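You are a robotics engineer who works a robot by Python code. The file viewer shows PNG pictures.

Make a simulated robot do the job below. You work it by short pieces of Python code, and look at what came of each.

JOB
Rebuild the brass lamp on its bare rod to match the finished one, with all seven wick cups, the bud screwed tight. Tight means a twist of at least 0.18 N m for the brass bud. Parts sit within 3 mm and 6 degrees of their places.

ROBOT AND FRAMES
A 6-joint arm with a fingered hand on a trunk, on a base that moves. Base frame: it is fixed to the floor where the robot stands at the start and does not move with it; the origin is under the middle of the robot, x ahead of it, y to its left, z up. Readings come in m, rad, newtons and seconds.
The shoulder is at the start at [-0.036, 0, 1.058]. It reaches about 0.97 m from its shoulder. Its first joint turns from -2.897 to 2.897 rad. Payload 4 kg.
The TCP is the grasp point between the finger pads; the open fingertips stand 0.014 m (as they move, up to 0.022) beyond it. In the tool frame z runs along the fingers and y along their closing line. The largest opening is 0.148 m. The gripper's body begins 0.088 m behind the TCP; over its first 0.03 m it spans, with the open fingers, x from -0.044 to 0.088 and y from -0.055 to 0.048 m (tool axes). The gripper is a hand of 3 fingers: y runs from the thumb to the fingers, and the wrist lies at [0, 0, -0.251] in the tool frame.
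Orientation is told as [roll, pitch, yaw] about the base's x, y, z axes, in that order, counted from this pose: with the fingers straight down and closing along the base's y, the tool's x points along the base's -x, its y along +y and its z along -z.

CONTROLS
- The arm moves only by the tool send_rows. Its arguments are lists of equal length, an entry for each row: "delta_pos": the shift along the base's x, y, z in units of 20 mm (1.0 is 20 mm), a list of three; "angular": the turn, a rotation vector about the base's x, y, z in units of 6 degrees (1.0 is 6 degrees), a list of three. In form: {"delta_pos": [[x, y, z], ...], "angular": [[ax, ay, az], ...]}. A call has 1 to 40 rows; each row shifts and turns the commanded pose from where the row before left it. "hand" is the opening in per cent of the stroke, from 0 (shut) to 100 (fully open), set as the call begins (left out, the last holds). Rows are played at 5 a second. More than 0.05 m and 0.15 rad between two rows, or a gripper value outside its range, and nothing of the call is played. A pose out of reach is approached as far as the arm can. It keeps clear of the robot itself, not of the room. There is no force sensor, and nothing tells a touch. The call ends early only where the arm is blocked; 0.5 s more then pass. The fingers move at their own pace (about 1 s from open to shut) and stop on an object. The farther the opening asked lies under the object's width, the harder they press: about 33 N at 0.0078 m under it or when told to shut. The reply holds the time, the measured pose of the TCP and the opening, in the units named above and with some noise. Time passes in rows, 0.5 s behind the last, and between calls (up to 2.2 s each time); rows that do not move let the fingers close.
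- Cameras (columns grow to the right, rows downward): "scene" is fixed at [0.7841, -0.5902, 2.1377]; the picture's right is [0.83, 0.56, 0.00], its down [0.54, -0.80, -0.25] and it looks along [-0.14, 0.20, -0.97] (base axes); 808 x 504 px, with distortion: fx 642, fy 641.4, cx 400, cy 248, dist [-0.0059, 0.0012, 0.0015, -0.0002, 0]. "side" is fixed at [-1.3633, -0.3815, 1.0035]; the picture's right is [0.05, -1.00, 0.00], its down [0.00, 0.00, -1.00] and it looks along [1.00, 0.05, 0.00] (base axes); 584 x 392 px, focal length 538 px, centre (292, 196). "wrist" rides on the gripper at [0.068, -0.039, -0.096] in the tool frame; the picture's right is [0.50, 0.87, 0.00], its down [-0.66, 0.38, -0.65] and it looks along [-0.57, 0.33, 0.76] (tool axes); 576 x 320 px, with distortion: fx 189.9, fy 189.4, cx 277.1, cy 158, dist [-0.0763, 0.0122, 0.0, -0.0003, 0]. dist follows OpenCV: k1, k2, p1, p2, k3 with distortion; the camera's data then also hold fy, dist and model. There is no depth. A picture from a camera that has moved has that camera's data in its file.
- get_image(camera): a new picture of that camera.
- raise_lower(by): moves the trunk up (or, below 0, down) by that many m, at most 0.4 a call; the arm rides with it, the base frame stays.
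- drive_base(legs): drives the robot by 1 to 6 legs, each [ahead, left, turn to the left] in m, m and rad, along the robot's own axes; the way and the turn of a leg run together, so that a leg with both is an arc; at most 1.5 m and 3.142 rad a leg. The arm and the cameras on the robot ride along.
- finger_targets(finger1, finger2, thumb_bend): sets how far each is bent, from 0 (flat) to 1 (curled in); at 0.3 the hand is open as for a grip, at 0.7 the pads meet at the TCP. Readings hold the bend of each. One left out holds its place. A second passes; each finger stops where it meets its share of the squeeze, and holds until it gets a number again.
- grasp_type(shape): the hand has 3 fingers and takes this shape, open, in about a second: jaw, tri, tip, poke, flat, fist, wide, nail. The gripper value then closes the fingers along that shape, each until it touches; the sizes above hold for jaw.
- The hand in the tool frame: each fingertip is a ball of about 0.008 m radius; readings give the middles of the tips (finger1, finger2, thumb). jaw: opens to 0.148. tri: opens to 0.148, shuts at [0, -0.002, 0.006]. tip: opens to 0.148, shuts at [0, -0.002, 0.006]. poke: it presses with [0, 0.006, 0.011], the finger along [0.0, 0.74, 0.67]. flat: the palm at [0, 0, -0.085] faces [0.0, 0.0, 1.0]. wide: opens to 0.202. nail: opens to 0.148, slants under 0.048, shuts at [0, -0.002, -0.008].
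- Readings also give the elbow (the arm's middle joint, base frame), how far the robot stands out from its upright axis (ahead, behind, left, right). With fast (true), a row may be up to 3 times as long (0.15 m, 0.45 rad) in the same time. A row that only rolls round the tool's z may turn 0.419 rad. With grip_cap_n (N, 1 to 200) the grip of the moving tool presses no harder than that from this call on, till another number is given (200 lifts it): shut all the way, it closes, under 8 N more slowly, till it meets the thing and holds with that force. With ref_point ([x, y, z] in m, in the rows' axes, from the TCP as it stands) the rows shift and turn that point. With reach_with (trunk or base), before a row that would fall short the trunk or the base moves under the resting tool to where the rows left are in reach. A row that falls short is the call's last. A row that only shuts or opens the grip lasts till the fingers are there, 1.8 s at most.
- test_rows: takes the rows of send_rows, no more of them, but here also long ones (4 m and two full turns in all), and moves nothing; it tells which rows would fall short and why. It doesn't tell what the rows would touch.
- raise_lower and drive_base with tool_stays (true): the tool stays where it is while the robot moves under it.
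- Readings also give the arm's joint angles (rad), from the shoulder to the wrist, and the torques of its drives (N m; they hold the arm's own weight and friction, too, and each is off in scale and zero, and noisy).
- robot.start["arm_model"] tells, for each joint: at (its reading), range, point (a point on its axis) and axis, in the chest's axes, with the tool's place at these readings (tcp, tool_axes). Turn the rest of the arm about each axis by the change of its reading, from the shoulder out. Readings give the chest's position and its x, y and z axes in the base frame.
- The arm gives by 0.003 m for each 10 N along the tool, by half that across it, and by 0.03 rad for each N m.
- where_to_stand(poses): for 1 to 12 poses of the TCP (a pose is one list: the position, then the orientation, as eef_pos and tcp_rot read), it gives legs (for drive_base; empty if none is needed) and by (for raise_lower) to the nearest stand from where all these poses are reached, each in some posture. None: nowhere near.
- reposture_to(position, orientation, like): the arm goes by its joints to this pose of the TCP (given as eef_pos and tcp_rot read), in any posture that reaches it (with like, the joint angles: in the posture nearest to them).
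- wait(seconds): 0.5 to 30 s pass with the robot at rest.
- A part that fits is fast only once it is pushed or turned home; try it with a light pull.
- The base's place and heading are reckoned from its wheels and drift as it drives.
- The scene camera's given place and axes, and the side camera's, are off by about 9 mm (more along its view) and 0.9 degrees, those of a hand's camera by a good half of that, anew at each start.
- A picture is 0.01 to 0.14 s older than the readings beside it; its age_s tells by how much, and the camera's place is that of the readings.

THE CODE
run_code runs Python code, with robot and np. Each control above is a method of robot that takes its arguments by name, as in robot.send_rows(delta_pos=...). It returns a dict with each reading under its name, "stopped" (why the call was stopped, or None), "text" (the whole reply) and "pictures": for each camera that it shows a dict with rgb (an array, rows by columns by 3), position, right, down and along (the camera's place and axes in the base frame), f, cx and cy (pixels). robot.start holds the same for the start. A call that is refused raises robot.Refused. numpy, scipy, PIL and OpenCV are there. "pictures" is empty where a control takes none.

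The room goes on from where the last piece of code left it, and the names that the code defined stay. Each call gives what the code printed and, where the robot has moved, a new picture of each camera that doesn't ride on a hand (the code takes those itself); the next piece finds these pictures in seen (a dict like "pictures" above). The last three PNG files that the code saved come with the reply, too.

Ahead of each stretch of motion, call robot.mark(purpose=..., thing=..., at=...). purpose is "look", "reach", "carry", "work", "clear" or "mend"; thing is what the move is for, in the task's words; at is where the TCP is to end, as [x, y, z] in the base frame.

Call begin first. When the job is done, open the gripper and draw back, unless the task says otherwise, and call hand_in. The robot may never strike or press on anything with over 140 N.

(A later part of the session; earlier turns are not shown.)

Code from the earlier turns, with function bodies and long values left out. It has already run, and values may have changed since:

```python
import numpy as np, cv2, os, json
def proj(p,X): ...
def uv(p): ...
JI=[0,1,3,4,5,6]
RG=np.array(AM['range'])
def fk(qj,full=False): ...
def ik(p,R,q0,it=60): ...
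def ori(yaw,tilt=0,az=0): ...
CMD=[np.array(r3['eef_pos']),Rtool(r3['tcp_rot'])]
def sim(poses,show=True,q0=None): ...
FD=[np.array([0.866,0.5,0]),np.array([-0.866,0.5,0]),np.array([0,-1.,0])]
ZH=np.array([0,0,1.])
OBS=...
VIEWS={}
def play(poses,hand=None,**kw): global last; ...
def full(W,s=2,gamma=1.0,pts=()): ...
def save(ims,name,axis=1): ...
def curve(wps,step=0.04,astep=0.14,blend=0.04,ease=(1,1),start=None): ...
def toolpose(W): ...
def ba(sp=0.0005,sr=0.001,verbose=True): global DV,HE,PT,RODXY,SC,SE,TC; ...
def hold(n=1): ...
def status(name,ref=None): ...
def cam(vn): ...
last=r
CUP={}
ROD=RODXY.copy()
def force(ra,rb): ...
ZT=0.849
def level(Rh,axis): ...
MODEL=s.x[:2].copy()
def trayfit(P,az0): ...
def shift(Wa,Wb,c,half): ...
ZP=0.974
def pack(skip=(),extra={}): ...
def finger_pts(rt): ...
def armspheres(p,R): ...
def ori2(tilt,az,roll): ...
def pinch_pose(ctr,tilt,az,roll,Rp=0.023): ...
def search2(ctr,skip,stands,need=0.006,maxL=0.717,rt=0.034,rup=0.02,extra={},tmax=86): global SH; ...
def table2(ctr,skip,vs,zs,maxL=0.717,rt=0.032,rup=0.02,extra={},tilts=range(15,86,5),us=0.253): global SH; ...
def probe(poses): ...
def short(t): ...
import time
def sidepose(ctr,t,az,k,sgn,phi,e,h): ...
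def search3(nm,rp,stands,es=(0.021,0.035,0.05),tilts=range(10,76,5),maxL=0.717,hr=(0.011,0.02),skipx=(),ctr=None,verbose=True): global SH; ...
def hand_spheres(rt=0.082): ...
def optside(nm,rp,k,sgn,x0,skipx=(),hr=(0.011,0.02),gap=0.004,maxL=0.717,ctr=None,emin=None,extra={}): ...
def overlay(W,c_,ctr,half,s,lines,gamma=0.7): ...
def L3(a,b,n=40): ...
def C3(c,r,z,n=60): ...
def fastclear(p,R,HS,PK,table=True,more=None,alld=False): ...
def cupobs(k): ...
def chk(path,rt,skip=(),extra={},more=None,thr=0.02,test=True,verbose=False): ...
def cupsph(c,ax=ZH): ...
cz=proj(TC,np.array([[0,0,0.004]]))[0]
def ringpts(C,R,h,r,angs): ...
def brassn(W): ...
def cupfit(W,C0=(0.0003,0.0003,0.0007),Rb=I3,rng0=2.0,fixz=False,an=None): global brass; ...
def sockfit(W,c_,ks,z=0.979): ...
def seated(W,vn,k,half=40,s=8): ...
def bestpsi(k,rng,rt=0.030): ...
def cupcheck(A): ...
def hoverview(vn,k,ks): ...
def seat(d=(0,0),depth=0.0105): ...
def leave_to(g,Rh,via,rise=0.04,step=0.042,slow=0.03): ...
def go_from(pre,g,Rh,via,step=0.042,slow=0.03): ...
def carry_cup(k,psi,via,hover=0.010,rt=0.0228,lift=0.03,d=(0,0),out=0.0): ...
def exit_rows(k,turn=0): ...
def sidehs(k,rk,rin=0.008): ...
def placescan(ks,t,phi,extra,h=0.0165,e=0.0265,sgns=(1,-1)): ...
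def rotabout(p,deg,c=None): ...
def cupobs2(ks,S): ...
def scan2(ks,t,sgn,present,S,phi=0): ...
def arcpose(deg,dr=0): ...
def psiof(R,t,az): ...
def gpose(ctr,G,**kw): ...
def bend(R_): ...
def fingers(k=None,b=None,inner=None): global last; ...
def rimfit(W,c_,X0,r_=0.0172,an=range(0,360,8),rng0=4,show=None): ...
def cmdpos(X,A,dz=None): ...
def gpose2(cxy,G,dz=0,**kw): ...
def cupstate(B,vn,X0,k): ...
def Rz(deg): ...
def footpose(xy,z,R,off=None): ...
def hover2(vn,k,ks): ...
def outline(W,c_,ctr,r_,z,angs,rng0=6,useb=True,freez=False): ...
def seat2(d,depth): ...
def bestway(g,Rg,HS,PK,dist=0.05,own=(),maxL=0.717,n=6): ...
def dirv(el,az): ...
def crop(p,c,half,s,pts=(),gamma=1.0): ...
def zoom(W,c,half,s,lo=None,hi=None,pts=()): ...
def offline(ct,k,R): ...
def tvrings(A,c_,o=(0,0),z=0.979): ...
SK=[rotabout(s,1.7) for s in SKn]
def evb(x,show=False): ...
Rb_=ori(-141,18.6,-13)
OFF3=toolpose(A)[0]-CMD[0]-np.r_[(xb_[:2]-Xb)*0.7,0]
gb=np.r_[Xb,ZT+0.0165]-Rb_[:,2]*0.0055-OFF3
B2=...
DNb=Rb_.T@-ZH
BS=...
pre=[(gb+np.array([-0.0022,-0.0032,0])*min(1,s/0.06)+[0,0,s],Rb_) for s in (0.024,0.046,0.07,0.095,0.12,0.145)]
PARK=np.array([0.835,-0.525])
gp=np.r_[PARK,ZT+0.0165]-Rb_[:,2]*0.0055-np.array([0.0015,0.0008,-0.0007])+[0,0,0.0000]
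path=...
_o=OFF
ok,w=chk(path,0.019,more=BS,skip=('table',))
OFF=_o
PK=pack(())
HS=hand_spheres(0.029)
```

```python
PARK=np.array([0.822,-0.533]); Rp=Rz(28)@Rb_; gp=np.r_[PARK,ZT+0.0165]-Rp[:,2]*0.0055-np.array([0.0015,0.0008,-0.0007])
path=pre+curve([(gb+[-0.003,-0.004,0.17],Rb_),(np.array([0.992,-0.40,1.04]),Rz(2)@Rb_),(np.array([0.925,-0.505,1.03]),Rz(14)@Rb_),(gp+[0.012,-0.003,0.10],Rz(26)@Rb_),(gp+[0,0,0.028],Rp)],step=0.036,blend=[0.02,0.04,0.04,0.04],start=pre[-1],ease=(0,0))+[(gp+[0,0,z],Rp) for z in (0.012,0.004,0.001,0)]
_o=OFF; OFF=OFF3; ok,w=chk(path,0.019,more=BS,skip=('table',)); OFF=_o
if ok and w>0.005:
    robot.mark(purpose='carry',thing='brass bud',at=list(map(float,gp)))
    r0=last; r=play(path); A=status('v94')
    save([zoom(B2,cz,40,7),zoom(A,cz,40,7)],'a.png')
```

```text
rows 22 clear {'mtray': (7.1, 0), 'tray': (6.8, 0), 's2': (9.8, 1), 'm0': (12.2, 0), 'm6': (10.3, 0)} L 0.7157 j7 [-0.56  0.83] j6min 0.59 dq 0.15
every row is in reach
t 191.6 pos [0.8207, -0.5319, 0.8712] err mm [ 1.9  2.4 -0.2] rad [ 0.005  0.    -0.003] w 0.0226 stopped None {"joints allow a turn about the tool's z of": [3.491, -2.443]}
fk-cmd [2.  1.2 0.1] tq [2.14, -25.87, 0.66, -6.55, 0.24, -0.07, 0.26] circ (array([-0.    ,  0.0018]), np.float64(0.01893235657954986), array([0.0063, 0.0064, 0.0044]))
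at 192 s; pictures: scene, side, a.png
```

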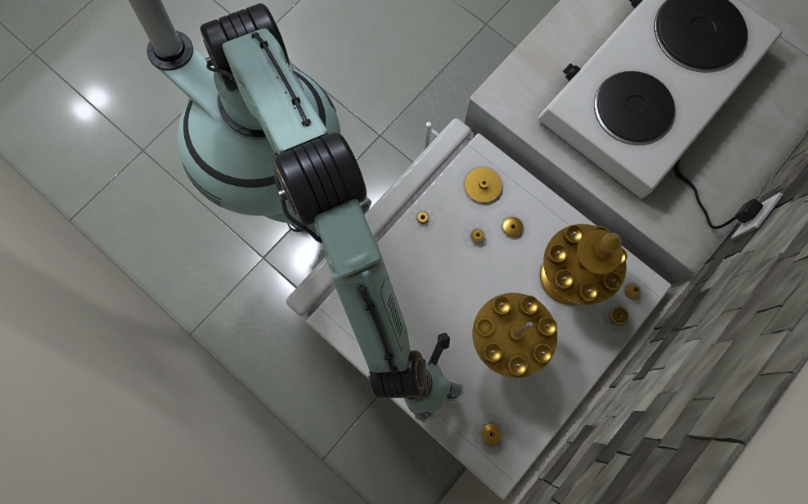

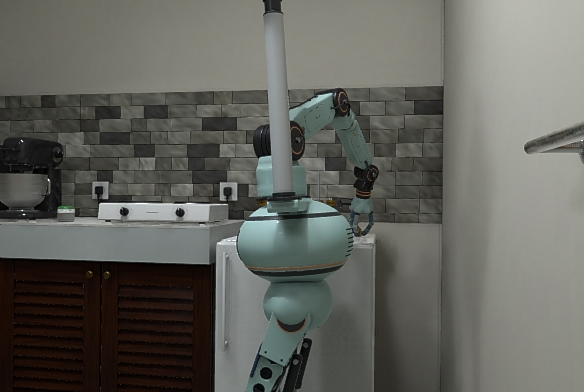

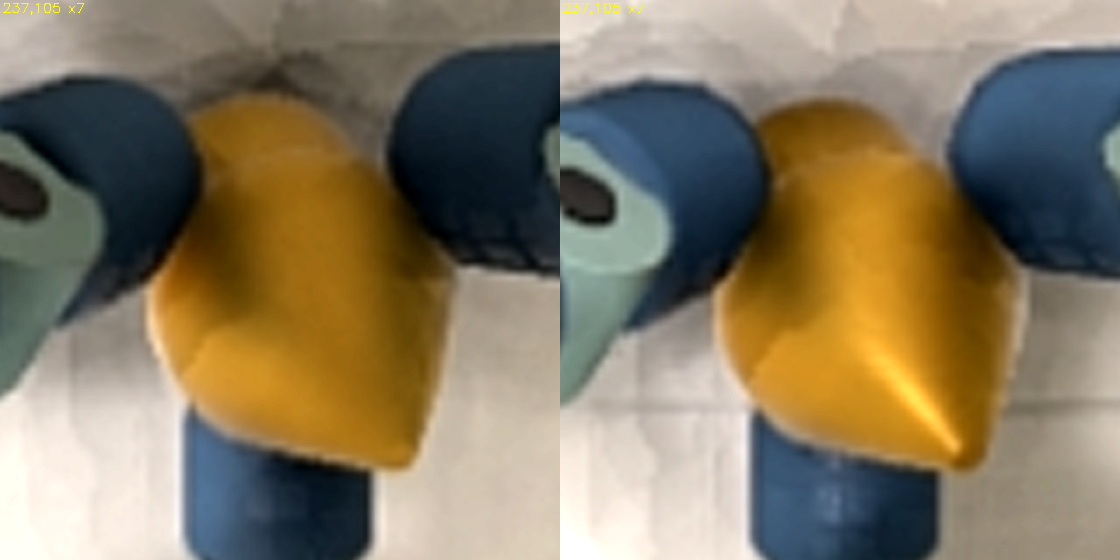

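```python
robot.mark(purpose='clear',thing='brass bud',at=list(map(float,CMD[0]+[0,0,0.06])))
r=play(hold(),hand=27); A3=status('v95'); save([zoom(A,cz,40,7),zoom(A3,cz,40,7)],'a.png')
PARK=(CMD[0]+[0.0018,0.0016,0]+CMD[1]@np.array([0,0.0017,0.0055]))[:2]; OBS['bud']=(PARK,0.0147,0.8485,0.8935); print(PARK)
for vn in ('v74','v75'):
    c_=cam(vn); x7,E=rimfit(VIEWS[vn],c_,CUP['cup7'],an=range(20,200,10),rng0=2)
x7=optside('cup7',0.017,2,1,(36,27,2,52,16),hr=(0.0145,0.0185),maxL=0.716)
x7b=optside('cup7',0.017,2,1,(30,22,6,52,16),hr=(0.014,0.019),maxL=0.716)
x7c=optside('cup7',0.017,2,1,(42,30,0,48,17),hr=(0.0145,0.0185),maxL=0.716)
```

```text
t 192.9 pos [0.8194, -0.5349, 0.872] err mm [ 0.6 -0.6  0.6] rad [ 0.005  0.    -0.003] w 0.0401 stopped None {"joints allow a turn about the tool's z of": [3.491, -2.443]}
fk-cmd [0.9 0.3 0.3] tq [1.77, -24.4, 0.2, -5.73, 0.12, -0.02, 0.25] circ (array([0.0009, 0.0007]), np.float64(0.027830470678050348), array([0.0058, 0.0058, 0.0056]))
[ 0.8238 -0.5329]
rim [ 1.0396 -0.1998  0.87  ] r 0.0164 res 0.17
rim [ 1.0396 -0.1992  0.87  ] r 0.0164 res 0.23
cup7 k 2 sgn 1 clear 4.4 s2 L 0.7102 tb 1.3 hin 14.6 hout 17.0 pen 0.0 [36.2 26.6  2.8 53.  16.2]
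cup7 k 2 sgn 1 clear 3.8 mtray L 0.7156 tb 1.7 hin 14.0 hout 16.4 pen 0.0 [32.8 24.9  3.1 53.  15.6]
cup7 k 2 sgn 1 clear 4.3 wall L 0.7137 tb 1.0 hin 14.6 hout 18.5 pen 0.0 [36.5 30.1  4.9 48.6 17. ]
at 193 s; pictures: scene, side, a.png
```

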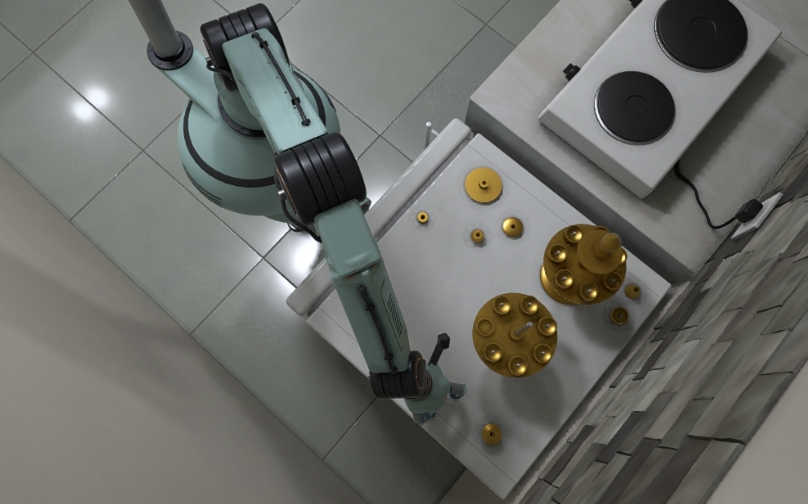

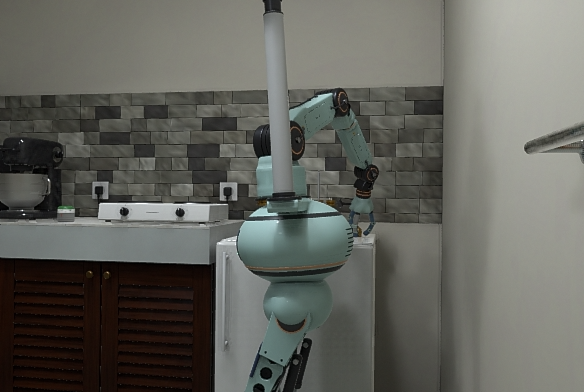

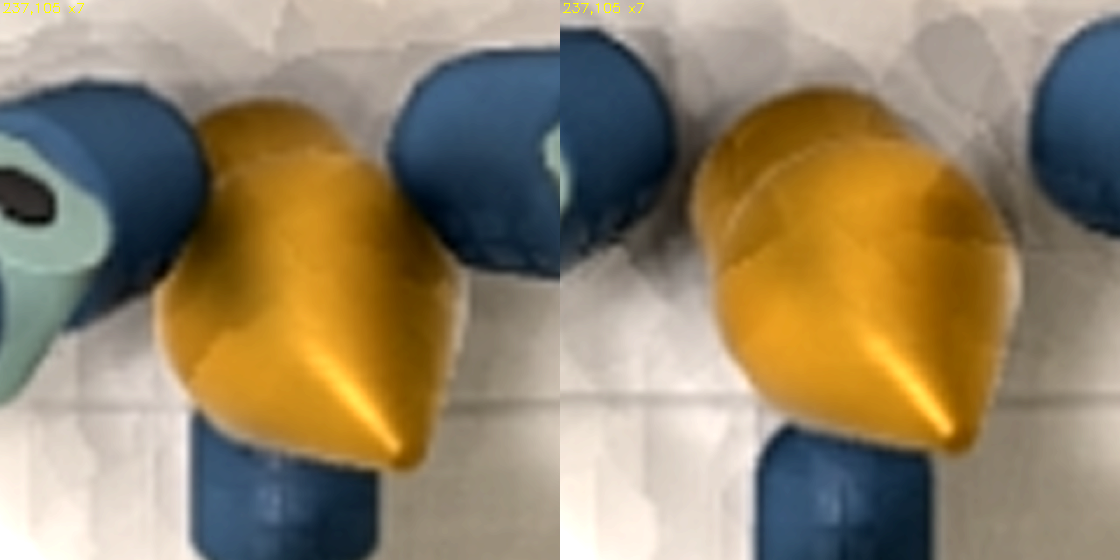

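```python
from scipy.interpolate import PchipInterpolator
X7=np.array([1.0400,-0.2026]); OBS['cup7']=(X7,)+OBS['cup7'][1:]; OBS['cup7w']=(X7,)+OBS['cup7w'][1:]
G7=dict(t=35.5,az=26.5,k=2,sgn=1,phi=2.8,e=0.0525,h=0.0162)
g7,R7,d7=gpose2(X7,G7); ps7=psiof(R7,35.5,26.5); print(g7,ps7)
near=[k for k,o in OBS.items() if o[0][0]>0.85]
PKn=pack(tuple(k for k in OBS if k not in near)); HS7=sidehs(2,0.082); own=[i for i,k in enumerate(PKn[0]) if k in('cup7','cup7w')]
def fc(p,R,HS,PK,bonus):
    c,L=fastclear(p,R,HS,PK,alld=True)
    for k,b in bonus.items(): c[k]+=b
    k=min(c,key=c.get); return c[k],k,L
def trajopt(end,start,W0,HS,PK,bonus,maxL=0.717,iters=2500,ns=28,seed=0,sc=(0.003,0.003,0.003,2,3,4)):
    "waypoints rows (x,y,z,t,az,psi) from the grip pose out to start"
    rng=np.random.default_rng(seed); W=np.array(W0,float); ss=np.linspace(0,1,ns)[1:]; sc=np.array(sc)
    def ev(W):
        A_=np.r_[[end],W,[start]]; P=PchipInterpolator(np.linspace(0,1,len(A_)),A_)(ss); cs=[];Lm=0
        for x in P:
            c,k,L=fc(x[:3],ori(x[5],x[3],x[4]),HS,PK,bonus); cs.append(c); Lm=max(Lm,L)
        cs=np.array(cs)*1e3; rough=((np.diff(A_,2,axis=0)/sc)**2).sum()
        return -np.log(np.exp(-np.minimum(cs,12)/1.0).sum())-3e3*max(0,Lm-maxL)-0.004*rough,cs.min()
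    best=ev(W); t0=time.time()
    for it in range(iters):
        W2=W.copy(); i=rng.integers(len(W)); j=rng.integers(1,3); W2[i:i+j]+=rng.normal(size=6)*sc*rng.choice([0.3,0.7,1.5])*(rng.random(6)<0.5)
        v=ev(W2)
        if v[0]>best[0]: best,W=v,W2
        if time.time()-t0>40: break
    print('its',it,'score',best); return W
end7=np.r_[g7,35.5,26.5,ps7]; start7=np.array([1.015,-0.315,1.045,22,0,-150.])
W0=[end7+[-0.004,-0.012,0.012,-2,-3,0],end7+[-0.02,-0.035,0.035,-8,-12,0],np.r_[1.035,-0.295,0.945,24,3,-152],np.r_[1.028,-0.305,0.995,22,0,-152]]
bon7={'cup7':0.004,'table':0.006}
W7=trajopt(end7,start7,W0,HS7,PKn,bon7)
def showtraj(end,W,start,HS,PK,bonus,n=21):
    A_=np.r_[[end],W,[start]]
    for x in PchipInterpolator(np.linspace(0,1,len(A_)),A_)(np.linspace(0,1,n)):
        c,L=fastclear(x[:3],ori(x[5],x[3],x[4]),HS,PK,alld=True); print(np.round(x[:3],4),np.round(x[3:],1),round(L,4),{k:round(float(v)*1e3,1) for k,v in c.items() if v<0.009})
showtraj(end7,W7,start7,HS7,PKn,bon7)
```

```text
[ 1.0587 -0.2519  0.8682] -156.3
its 2499 score (np.float64(5.438688305304392), np.float64(6.063684701675187))
[ 1.0587 -0.2519  0.8682] [  35.5   26.5 -156.3] 0.7118 {'mtray': 3.9, 'cup7': 1.3, 's2': 7.2, 'wall': 3.9, 'table': 1.6}
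[ 1.0543 -0.2577  0.8749] [  34.6   26.3 -166.6] 0.7094 {'mtray': 7.1, 'cup7': 4.4, 'wall': 6.9, 'table': 7.9}
[ 1.0505 -0.2629  0.8817] [  33.6   25.9 -175.4] 0.7075 {}
[ 1.0475 -0.2671  0.8887] [  32.7   25.4 -181.5] 0.7064 {}
[ 1.0458 -0.2703  0.8959] [  31.7   24.7 -183.9] 0.7065 {}
[ 1.0451 -0.2723  0.9032] [  30.6   23.9 -183.7] 0.7077 {}
[ 1.0446 -0.2739  0.9106] [  29.5   22.7 -183.2] 0.7092 {}
[ 1.0442 -0.2753  0.9183] [  28.5   21.3 -182.6] 0.7106 {}
[ 1.0435 -0.2771  0.9264] [  27.6   19.8 -181.8] 0.7116 {}
[ 1.0423 -0.2793  0.9349] [  26.9   18.4 -180.6] 0.7116 {}
[ 1.0406 -0.2819  0.9439] [  26.3   16.9 -178.8] 0.7111 {}
[ 1.0386 -0.2847  0.9532] [  25.7   15.3 -176.6] 0.7103 {}
[ 1.0365 -0.2877  0.9627] [  25.3   13.6 -174.4] 0.7094 {}
[ 1.0342 -0.2908  0.9724] [  24.8   12.  -171.9] 0.7086 {}
[ 1.0318 -0.2941  0.9825] [  24.5   10.3 -169.1] 0.7076 {}
[ 1.0292 -0.2976  0.9928] [  24.1    8.6 -166.1] 0.7067 {}
[ 1.0266 -0.3011  1.0031] [  23.7    6.9 -163.1] 0.7061 {}
[ 1.0238 -0.3045  1.0134] [  23.3    5.2 -160. ] 0.7059 {}
[ 1.021  -0.308   1.0238] [  22.9    3.5 -156.8] 0.7059 {}
[ 1.0181 -0.3115  1.0344] [  22.4    1.7 -153.4] 0.7061 {}
[ 1.015 -0.315  1.045] [  22.    0. -150.] 0.7066 {}
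at 193 s; pictures: none, as the robot has not moved
```

```python
OFF4=np.array([0.0016,0.0008,-0.0004])
def P6(x,off=None): return (np.array(x[:3])-(OFF4 if off is None else off),ori(x[5],x[3],x[4]))
p0=CMD[0].copy(); R_=CMD[1].copy()
pre=[(p0+[0,0,0.008],R_),(p0+[0,0,0.03],R_)]
path=pre+curve([(p0+[0.004,0,0.09],R_),(np.array([0.885,-0.525,1.025]),ori(-122,21,13)),(np.array([0.95,-0.47,1.05]),ori(-133,24,8)),(np.array([1.005,-0.395,1.05]),ori(-143,23.5,2)),P6(start7)],step=0.042,astep=0.13,blend=0.04,start=pre[-1],ease=(0,1))
ok,w=chk(path,0.028,skip=('table',))
if ok and w>0.002:
    robot.mark(purpose='reach',thing='wick cup',at=list(map(float,g7-OFF4)))
    r=play(path,grip_cap_n=200); r=fingers(2,0.3,0.7); A=status('v96'); c_=cam('v96'); print('toolpose-cmd',np.round((toolpose(A)[0]-CMD[0])*1e3,1))
    pts=np.r_[np.array(C3(ROD,0.0768,0.974,70)),np.array(C3(MODEL,0.0768,0.974,70)),np.array(C3(X7,0.0172,0.87,12)),np.array(C3(OBS['cone'][0],0.015,ZT,12))]
    save(full(A,3,pts=proj(c_,pts)),'a.png')
```

```text
rows 13 clear {'bud': (2.3, 0)} L 0.7058 j7 [-0.55  0.9 ] j6min 0.6 dq 0.17
every row is in reach
t 195.9 pos [1.0142, -0.3154, 1.0471] err mm [0.8 0.4 1.7] rad [ 0.004 -0.001 -0.003] w 0.0408 stopped None {"joints allow a turn about the tool's z of": [2.094, -3.84]}
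t 197.2 bend [0.69, 0.7, 0.33] tips [[0.0072, 0.0044, 0.0059], [-0.0068, 0.0037, 0.006], [0.0001, -0.0784, 0.0071]] stopped None
fk-cmd [ 1.6 -0.2  1.1] tq [2.05, -28.13, 0.7, -7.55, 0.2, -0.44, 0.24] circ (array([ 0.0022, -0.0369]), np.float64(0.04157579639007207), array([0.0059, 0.006 , 0.0071]))
toolpose-cmd [1.8 2.1 1.1]
at 197 s; pictures: scene, side, a.png
```

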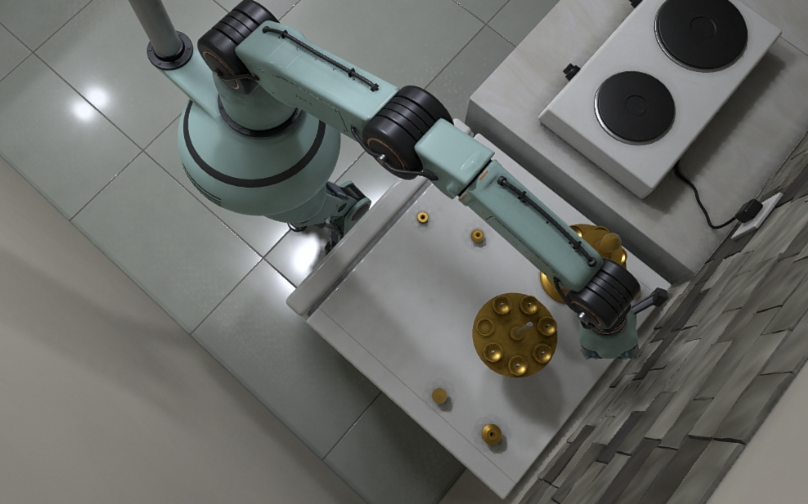

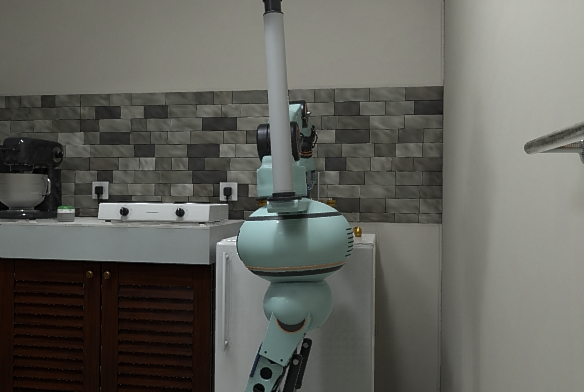

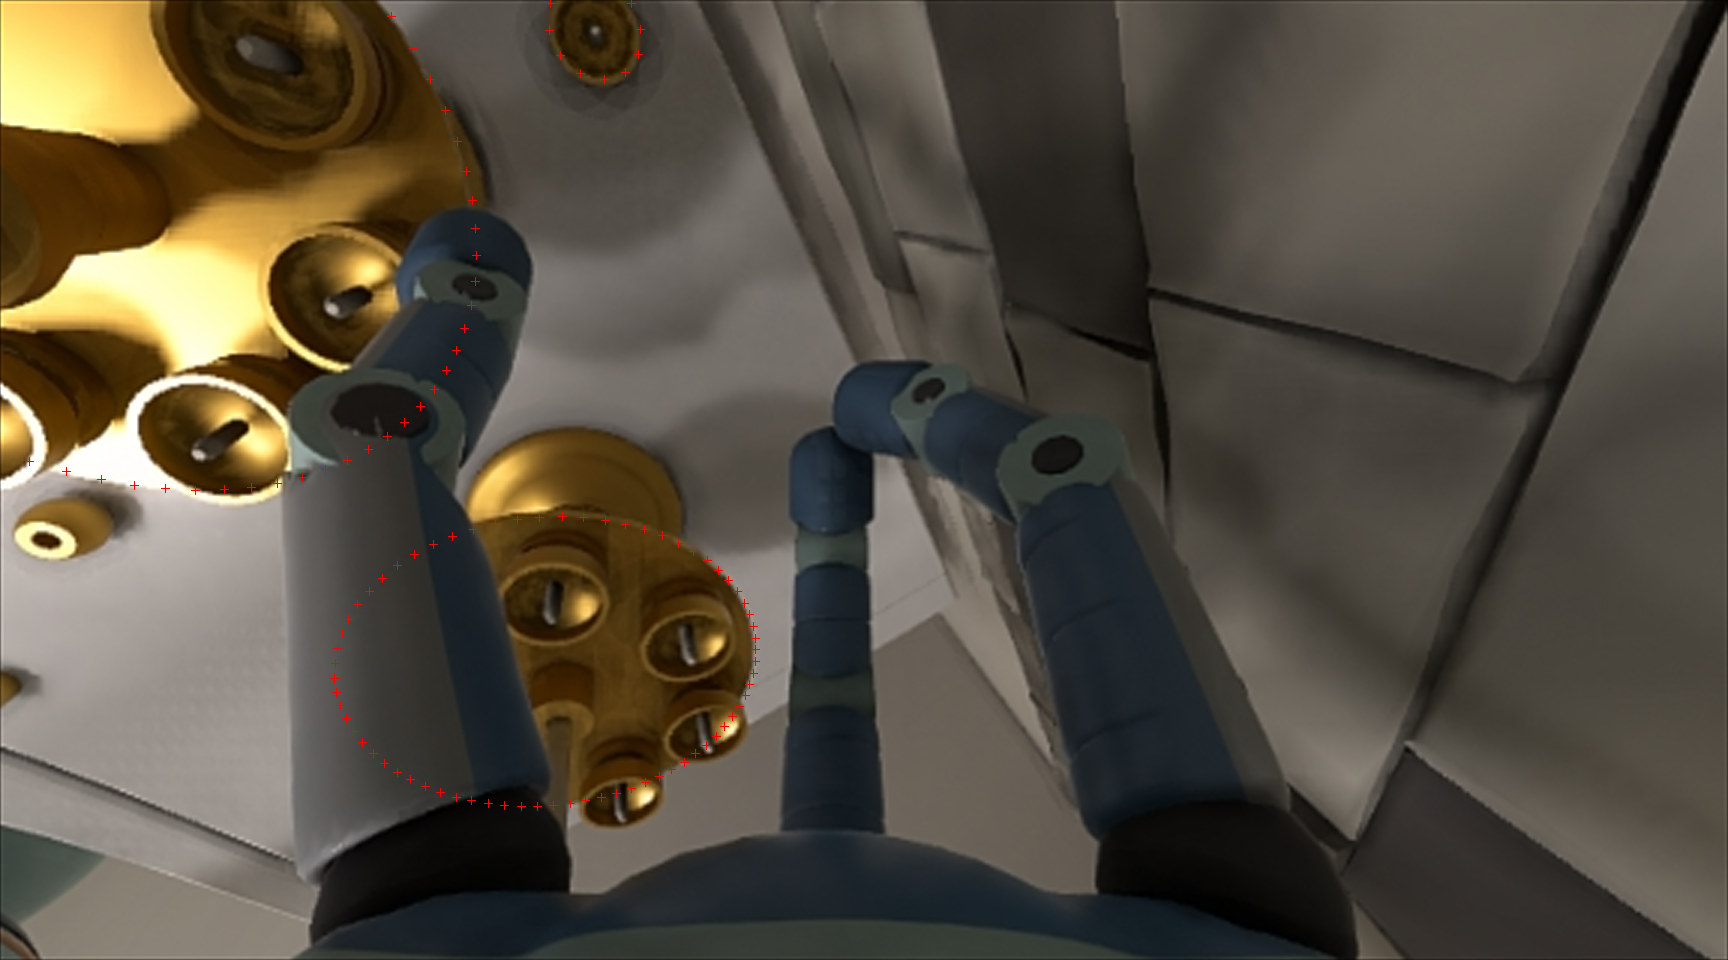

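```python
OFF4=np.array([0.0018,0.0016,0.0])
TR7=PchipInterpolator(np.linspace(0,1,6),np.r_[[end7],W7,[start7]])
path=[P6(TR7(s)) for s in (0.96,0.87,0.77,0.67,0.57,0.47,0.38,0.29,0.21,0.16,0.14)]
_o=OFF; OFF=OFF4; ok,w=chk(path,[0.008,0.008,0.082]); OFF=_o
if ok and w>0.006:
    r0=last; r=play(path); print('force',force(r0,r),r['fingertips']); A=status('v97'); c_=cam('v97'); print('toolpose-cmd',np.round((toolpose(A)[0]-CMD[0])*1e3,1))
    X,E=rimfit(A,c_,np.r_[X7,0.87],rng0=3)
    pts=np.r_[np.array(C3(MODEL,0.059,ZT+0.002,70)),np.array(C3(X7,0.0172,0.87,12)),np.array(C3(OBS['cone'][0],0.015,ZT,12)),np.array(L3((1.116,-0.3,0.9),(1.116,0.05,0.9)))]
    save(full(A,3,pts=proj(c_,pts)),'a.png')
```

```text
rows 11 clear {'mtray': (9.5, 10), 'rod': (9.2, 9), 'cup7w': (18.4, 10), 'tray': (18.9, 9), 'mwick': (19.6, 1), 's2': (18.2, 10), 'm0': (15.9, 2), 'm6': (13.3, 9), 'wall': (12.6, 6)} L 0.7115 j7 [0.94 1.31] j6min 0.69 dq 0.09
every row is in reach
t 199.8 pos [1.0471, -0.2678, 0.8866] err mm [ 0.9  0.2 -0.7] rad [-0.003 -0.     0.001] w 0.0743 stopped None {"joints allow a turn about the tool's z of": [1.745, -4.014]}
force [ 1.  -0.2 -2.1] [[0.0072, 0.0044, 0.0059], [-0.0068, 0.0037, 0.006], [-0.0007, -0.0843, 0.0066]]
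fk-cmd [ 0.3 -0.8  0.1] tq [2.54, -30.03, 0.45, -7.15, 0.53, -0.44, 0.16] circ (array([ 0.0024, -0.0399]), np.float64(0.04453380469610401), array([0.0059, 0.006 , 0.0066]))
toolpose-cmd [0.7 0.5 0.3]
rim [ 1.0388 -0.2044  0.87  ] r 0.0172 res 0.09
at 200 s; pictures: scene, side, a.png
```

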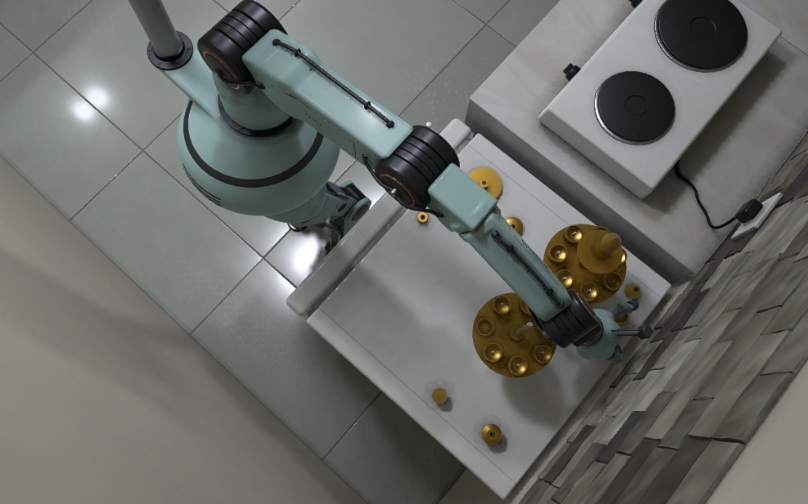

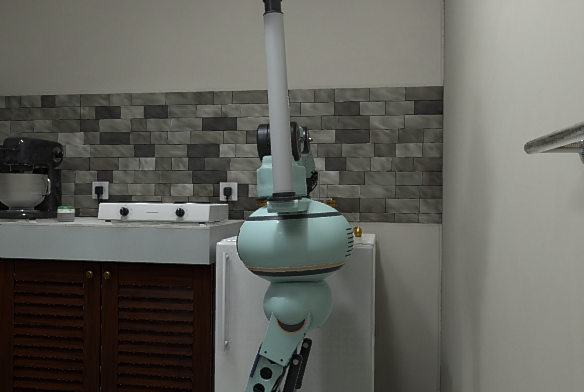

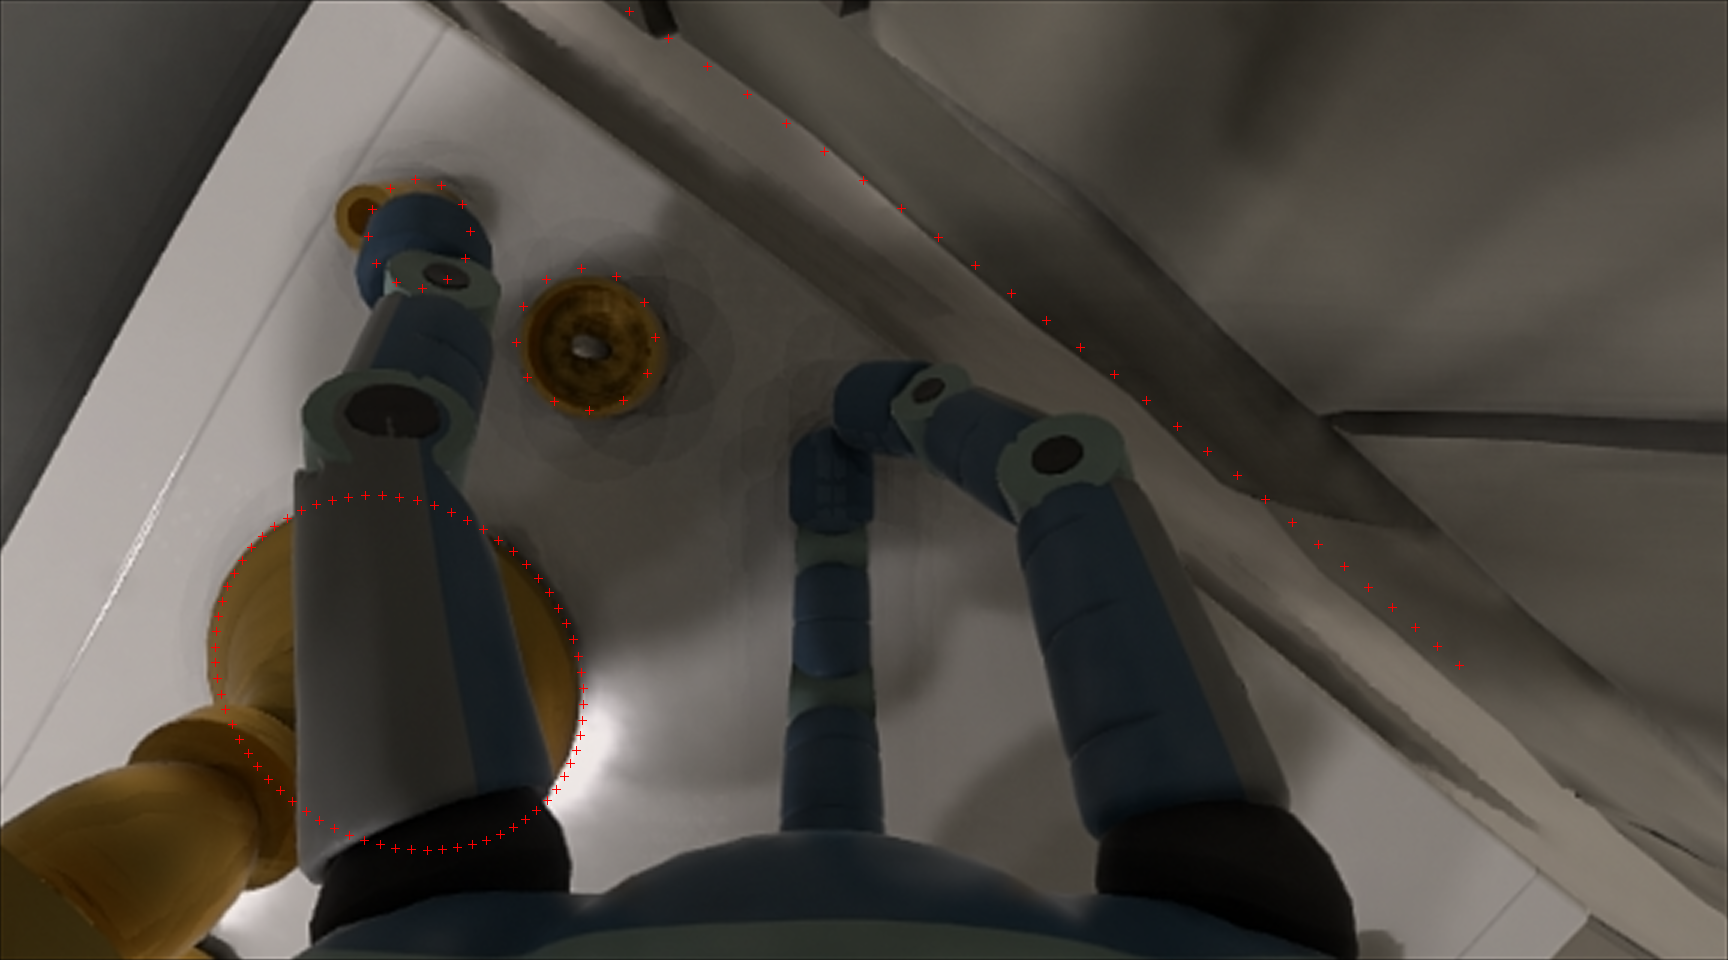

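```python
OFF5=OFF4+[0.0001,0.0007,-0.0003]
path=[P6(TR7(s),OFF5) for s in (0.11,0.078,0.048,0.022,0.006,0.0)]
_o=OFF; OFF=OFF5; ok,w=chk(path,[0.008,0.008,0.083]); OFF=_o
if ok and w>0.0005:
    r0=last; r=play(path); print('force',force(r0,r),r['fingertips']); A=status('v98'); c_=cam('v98'); print('toolpose-cmd',np.round((toolpose(A)[0]-CMD[0])*1e3,1))
    X,E,ct=cupstate(A,'v98',X,2); Rg=CMD[1].copy(); d=Rg@FD[2]; dv=offline(ct,2,Rg)
    save([full(A,2),zoom(A,proj(c_,X[None])[0],50,6,pts=E)],'a.png')
```

```text
rows 6 clear {'mtray': (3.9, 5), 'rod': (10.0, 0), 'cup7': (1.7, 5), 'cup7w': (11.6, 2), 'cone': (14.6, 4), 'tray': (16.1, 5), 's2': (7.2, 5), 's2w': (12.2, 5), 'm6': (12.4, 5), 'wall': (3.9, 5), 'table': (1.6, 5)} L 0.7118 j7 [0.67 1.05] j6min 0.67 dq 0.1
every row is in reach
t 201.3 pos [1.0571, -0.2534, 0.8682] err mm [ 0.3  0.8 -0.3] rad [-0.001  0.004  0.003] w 0.0743 stopped None {"joints allow a turn about the tool's z of": [2.269, -3.665]}
force [ 0.4 -0.  -0.1] [[0.0072, 0.0044, 0.0059], [-0.0068, 0.0037, 0.006], [-0.0007, -0.0843, 0.0066]]
fk-cmd [0.2 0.5 0.7] tq [2.61, -29.62, 0.33, -7.44, 0.53, -0.33, 0.19] circ (array([ 0.0024, -0.0399]), np.float64(0.04453380469610401), array([0.0059, 0.006 , 0.0066]))
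toolpose-cmd [0.6 2.9 0.1]
rim [ 1.0394 -0.2038  0.87  ] r 0.0175 res 0.12
cup in tool [ -0.1 -50.6   5.7] along/across finger [50.6 -0.1] tip R [ 8.4  7.7 84.3]
across mm 0.4 vertical 0.4
at 201 s; pictures: scene, side, a.png
```

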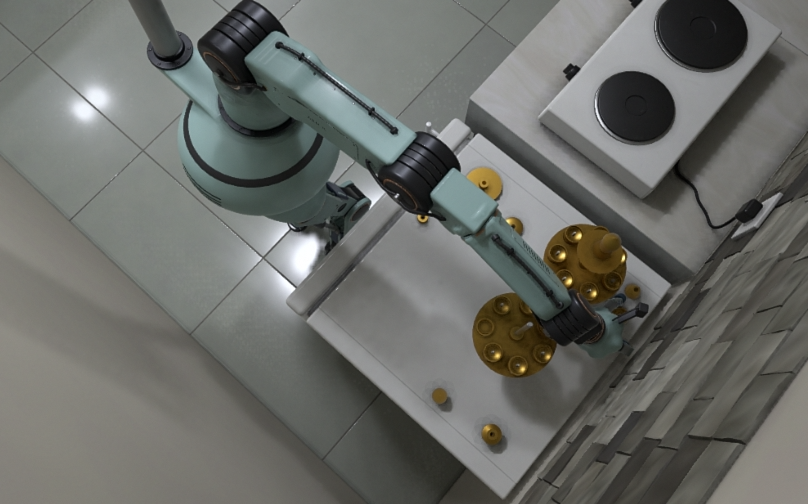

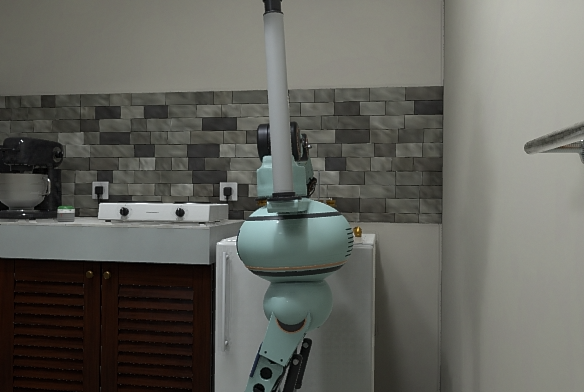

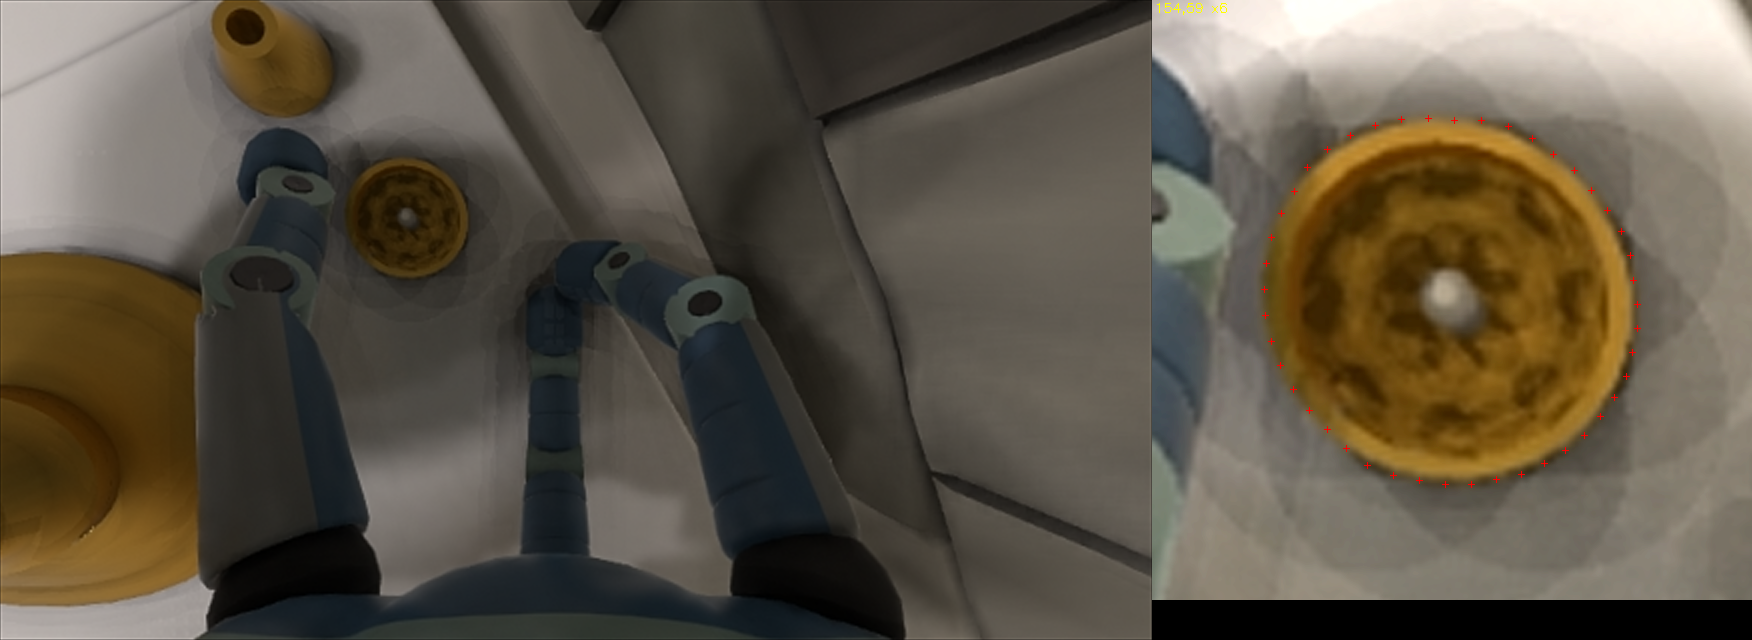

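```python
r=fingers(2,0.527); B=status('v99'); Rth=-r['fingertips'][2][1]
X4,E,ct=cupstate(B,'v99',X-d*(0.0506-max(0.017,Rth-0.025)),2); dv=offline(ct,2,Rg)
cc=proj(TC,(0.02*FD[2]+0.004*ZH)[None])[0]; save([full(B,2),zoom(B,cc,50,6,pts=E)],'a.png')
```

```text
t 202.6 bend [0.69, 0.7, 0.52] tips [[0.0073, 0.0051, 0.0059], [-0.0068, 0.0037, 0.006], [0.0, -0.0412, 0.006]] stopped None
fk-cmd [0.3 0.4 0.5] tq [2.22, -29.29, 0.61, -7.88, 0.42, -0.46, 0.24] circ (array([ 0.0025, -0.0179]), np.float64(0.023466895646520502), array([0.0059, 0.006 , 0.006 ]))
rim [ 1.0534 -0.2328  0.869 ] r 0.0178 res 0.11
cup in tool [  0.5 -18.7   6.3] along/across finger [18.7  0.5] tip R [ 8.9  7.7 41.2]
across mm -0.4 vertical 0.2
at 203 s; pictures: scene, side, a.png
```

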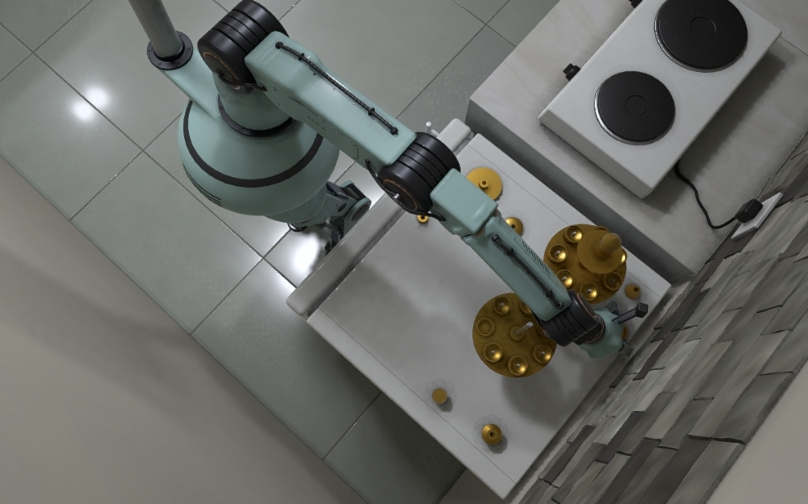

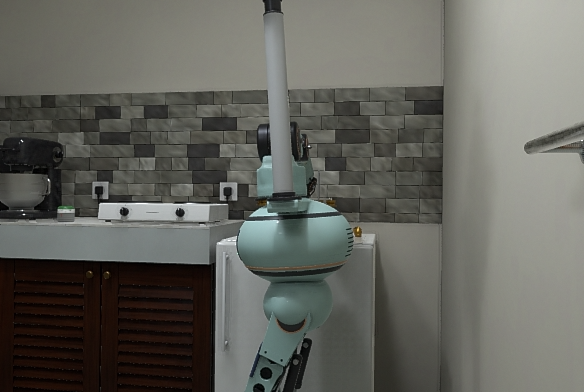

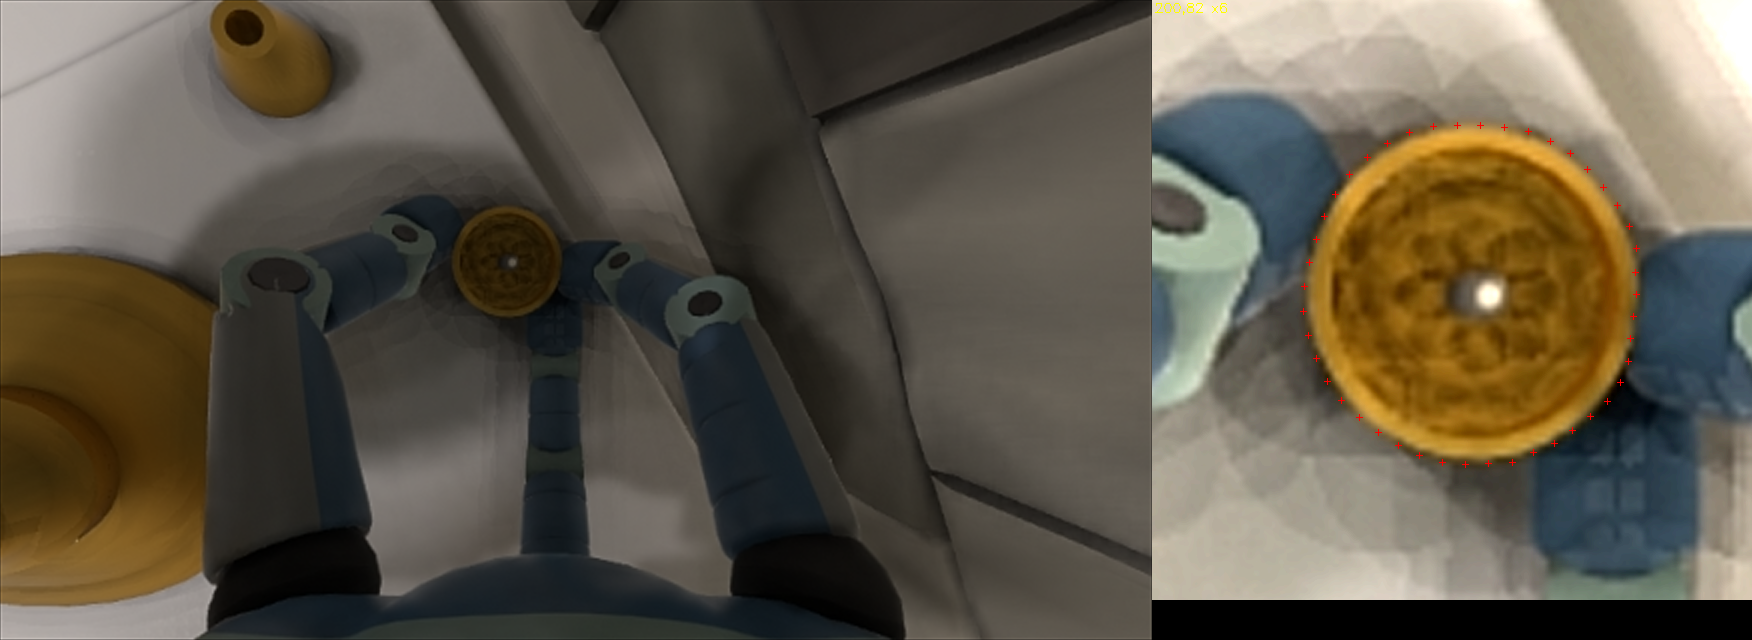

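```python
for k in ('cup7','cup7w'): OBS.pop(k,None)
DN=Rg.T@-ZH; CT=np.array([0.0009,-0.0186,0.0052]); FT=CT+DN*0.0165; CSs=cupsph(CT,DN); OFF2=np.array([0.0012,0.0012,-0.0003])
for daz in range(-104,-70,4):
    p_,Rp=footpose(SK[5],ZP,Rz(daz)@Rg); c,L=fastclear(p_+OFF2,Rp,hand_spheres([0.008,0.008,0.051]),pack(('tray',)),alld=True); print(daz,{k:round(float(v)*1e3,1) for k,v in c.items() if v<0.012},np.round(ik(p_,Rp,last['joint angles'])[0][4:],2))
```

```text
-104 {'rod': 0.4, 'hub': -1.9} [-0.8   0.79  3.55]
-100 {'rod': 2.5, 'hub': -1.7} [-0.84  0.73  3.52]
-96 {'rod': 4.5, 'hub': -1.0} [-0.87  0.67  3.5 ]
-92 {'rod': 6.9, 'hub': 0.1, 's4': 12.0} [-0.92  0.62  3.48]
-88 {'rod': 9.1, 'hub': 1.6, 's4': 9.5} [-0.96  0.56  3.45]
-84 {'rod': 10.9, 'hub': 3.3, 's4': 7.1} [-1.01  0.51  3.43]
-80 {'hub': 5.3, 's4': 4.9, 's4w': 10.8} [-1.05  0.45  3.41]
-76 {'hub': 7.1, 's4': 2.4, 's4w': 8.0} [-1.1   0.39  3.39]
-72 {'hub': 8.7, 's4': -0.1, 's4w': 5.2} [ 1.98 -0.34  0.23]
at 203 s; pictures: none, as the robot has not moved
```

```python
print(RG)
HS=hand_spheres([0.008,0.008,0.048]); PK=pack(('tray',))
for daz in range(-100,130,5):
    p_,Rp=footpose(SK[5],ZP,Rz(daz)@Rg); c,L=fastclear(p_+OFF2,Rp,HS,PK,alld=True)
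    if min(c.values())>-0.006: print(daz,round(L,3),{k:round(float(v)*1e3,1) for k,v in c.items() if v<0.01})
```

```text
[[-2.8623  2.8623]
 [-1.4661  2.0595]
 [ 0.      0.    ]
 [ 0.0349  2.5656]
 [-2.8623  2.8623]
 [-2.0071  2.0071]
 [-3.002   3.002 ]]
-100 0.538 {'rod': 4.4, 'hub': 0.6}
-95 0.526 {'rod': 6.9, 'hub': 1.5}
-90 0.515 {'rod': 9.7, 'hub': 2.9, 's4': 9.8}
-85 0.504 {'hub': 4.8, 's4': 7.0}
-80 0.495 {'hub': 7.0, 's4': 4.4}
-75 0.487 {'hub': 9.5, 's4': 1.7, 's4w': 6.7}
-70 0.48 {'s4': -1.1, 's4w': 3.5}
-65 0.474 {'s4': -3.7, 's4w': 0.6}
-60 0.469 {'s4': -5.9, 's4w': -1.6}
-20 0.486 {'s4': -5.9, 's4w': 7.2, 's6': 1.9}
-15 0.494 {'s4': -3.8, 's4w': 9.9, 's6': 0.5, 's6w': 9.0}
-10 0.504 {'s4': -2.0, 's6': -0.5, 's6w': 7.1}
-5 0.514 {'s4': 0.0, 's6': -1.2, 's6w': 5.6}
0 0.525 {'s4': 2.3, 's6': -1.6, 's6w': 4.7}
5 0.537 {'s4': 4.6, 's6': -1.7, 's6w': 4.4}
10 0.549 {'s4': 7.1, 's6': -1.7, 's6w': 4.9}
15 0.561 {'s4': 9.6, 's6': -1.4, 's6w': 6.0}
20 0.574 {'s6': -0.9, 's6w': 7.7}
25 0.587 {'s6': -1.7, 's6w': 9.7}
30 0.601 {'s6': -4.1}
95 0.741 {'rod': -0.2, 'stack': 9.5, 'hub': 7.4, 's4': 7.0, 's0': -4.9, 's0w': 4.8, 's6': -4.9, 's6w': 9.3}
100 0.747 {'rod': -1.2, 'stack': 8.9, 'hub': 4.3, 's4': 4.9, 's0': -5.1, 's0w': 2.3, 's6': -0.7}
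105 0.753 {'rod': -1.9, 'stack': 8.5, 'hub': 1.0, 's4': 3.1, 's0': -5.1, 's0w': 1.2, 's6': 3.5}
110 0.757 {'rod': -3.5, 'stack': 8.4, 'hub': -2.6, 's4': 1.5, 's0': -4.2, 's0w': 3.1, 's6': 7.6}
at 203 s; pictures: none, as the robot has not moved
```

```python
Rp=Rz(-82.5)@Rg; tgt,_=footpose(SK[5],ZP+0.010,Rp)
qn=np.array(last['joint angles'])
def ikb(p,R,q0,w=None):
    q0=np.array(q0,float)
    if w is not None: q0[4:]=w
    qj,e=ik(p,R,q0,200); return qj
out=[P6(x,OFF5) for x in [TR7(s)+[0,0,0,0,0,dp] for s,dp in ((0.015,2),(0.05,8),(0.12,17),(0.22,20),(0.34,18),(0.47,14),(0.6,9),(0.73,4),(0.86,0))]]
qs=sim(out,False); qA=qs[-1]
qB=ikb(np.array([0.995,-0.305,1.075]),ori(-160,30,2),qA)
qC=ikb(np.array([0.915,-0.295,1.085]),ori(-175,48,6),qB)
qT=ikb(tgt+[0,0,0.02],Rp,[1.5,0.4,0,1.9,2.1,-0.45,0.27]); qE=ikb(tgt+[-0.012,0.02,0.045],Rp,qT)
qD=(qC+qE)/2; qD[5]=0.0; qD[4]=1.75; 
for n_,q_ in zip('ABCDET',(qA,qB,qC,qD,qE,qT)): print(n_,np.round(q_[JI],2),np.round(fk(q_)[0],3),'lean',np.round(np.degrees([np.arccos(-fk(q_)[1][2,2]),np.arctan2(fk(q_)[1][1,2],fk(q_)[1][0,2])])),'cup tilt',round(np.degrees(np.arccos(-(fk(q_)[1]@DN)[2]))))
t=robot.test_rows(delta_pos=[[0,0,0.1]],angular=[[0,0,0]]); print({k:v for k,v in t.items() if k!='pictures'})
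```

```text
A [1.51 1.13 0.68 0.18 0.93 1.04] [ 1.021 -0.308  1.016] lean [23.  5.] cup tilt 15
B [1.52 0.86 1.07 0.21 0.69 1.  ] [ 0.995 -0.305  1.075] lean [30.  2.] cup tilt 12
C [ 1.55  0.56  1.77  1.67  0.24 -0.21] [ 0.915 -0.295  1.085] lean [48.  6.] cup tilt 13
D [ 1.5   0.53  1.82  1.75  0.   -0.03] [ 0.897 -0.315  1.077] lean [45. -9.] cup tilt 10
E [ 1.45  0.5   1.86  2.27 -0.56  0.14] [ 0.793 -0.379  1.049] lean [ 35. -56.] cup tilt 0
T [ 1.48  0.58  1.82  2.22 -0.52  0.17] [ 0.805 -0.399  1.024] lean [ 36. -56.] cup tilt 0
{'stopped': None, 'text': 'every row is in reach\nfingertips at the last pose, as now bent (base frame): [[1.069, -0.254, 0.87], [1.057, -0.258, 0.861], [1.044, -0.214, 0.866]]', 'every row is in reach': '', 'fingertips at the last pose, as now bent (base frame)': [[1.069, -0.254, 0.87], [1.057, -0.258, 0.861], [1.044, -0.214, 0.866]]}
at 203 s; pictures: scene, side
```

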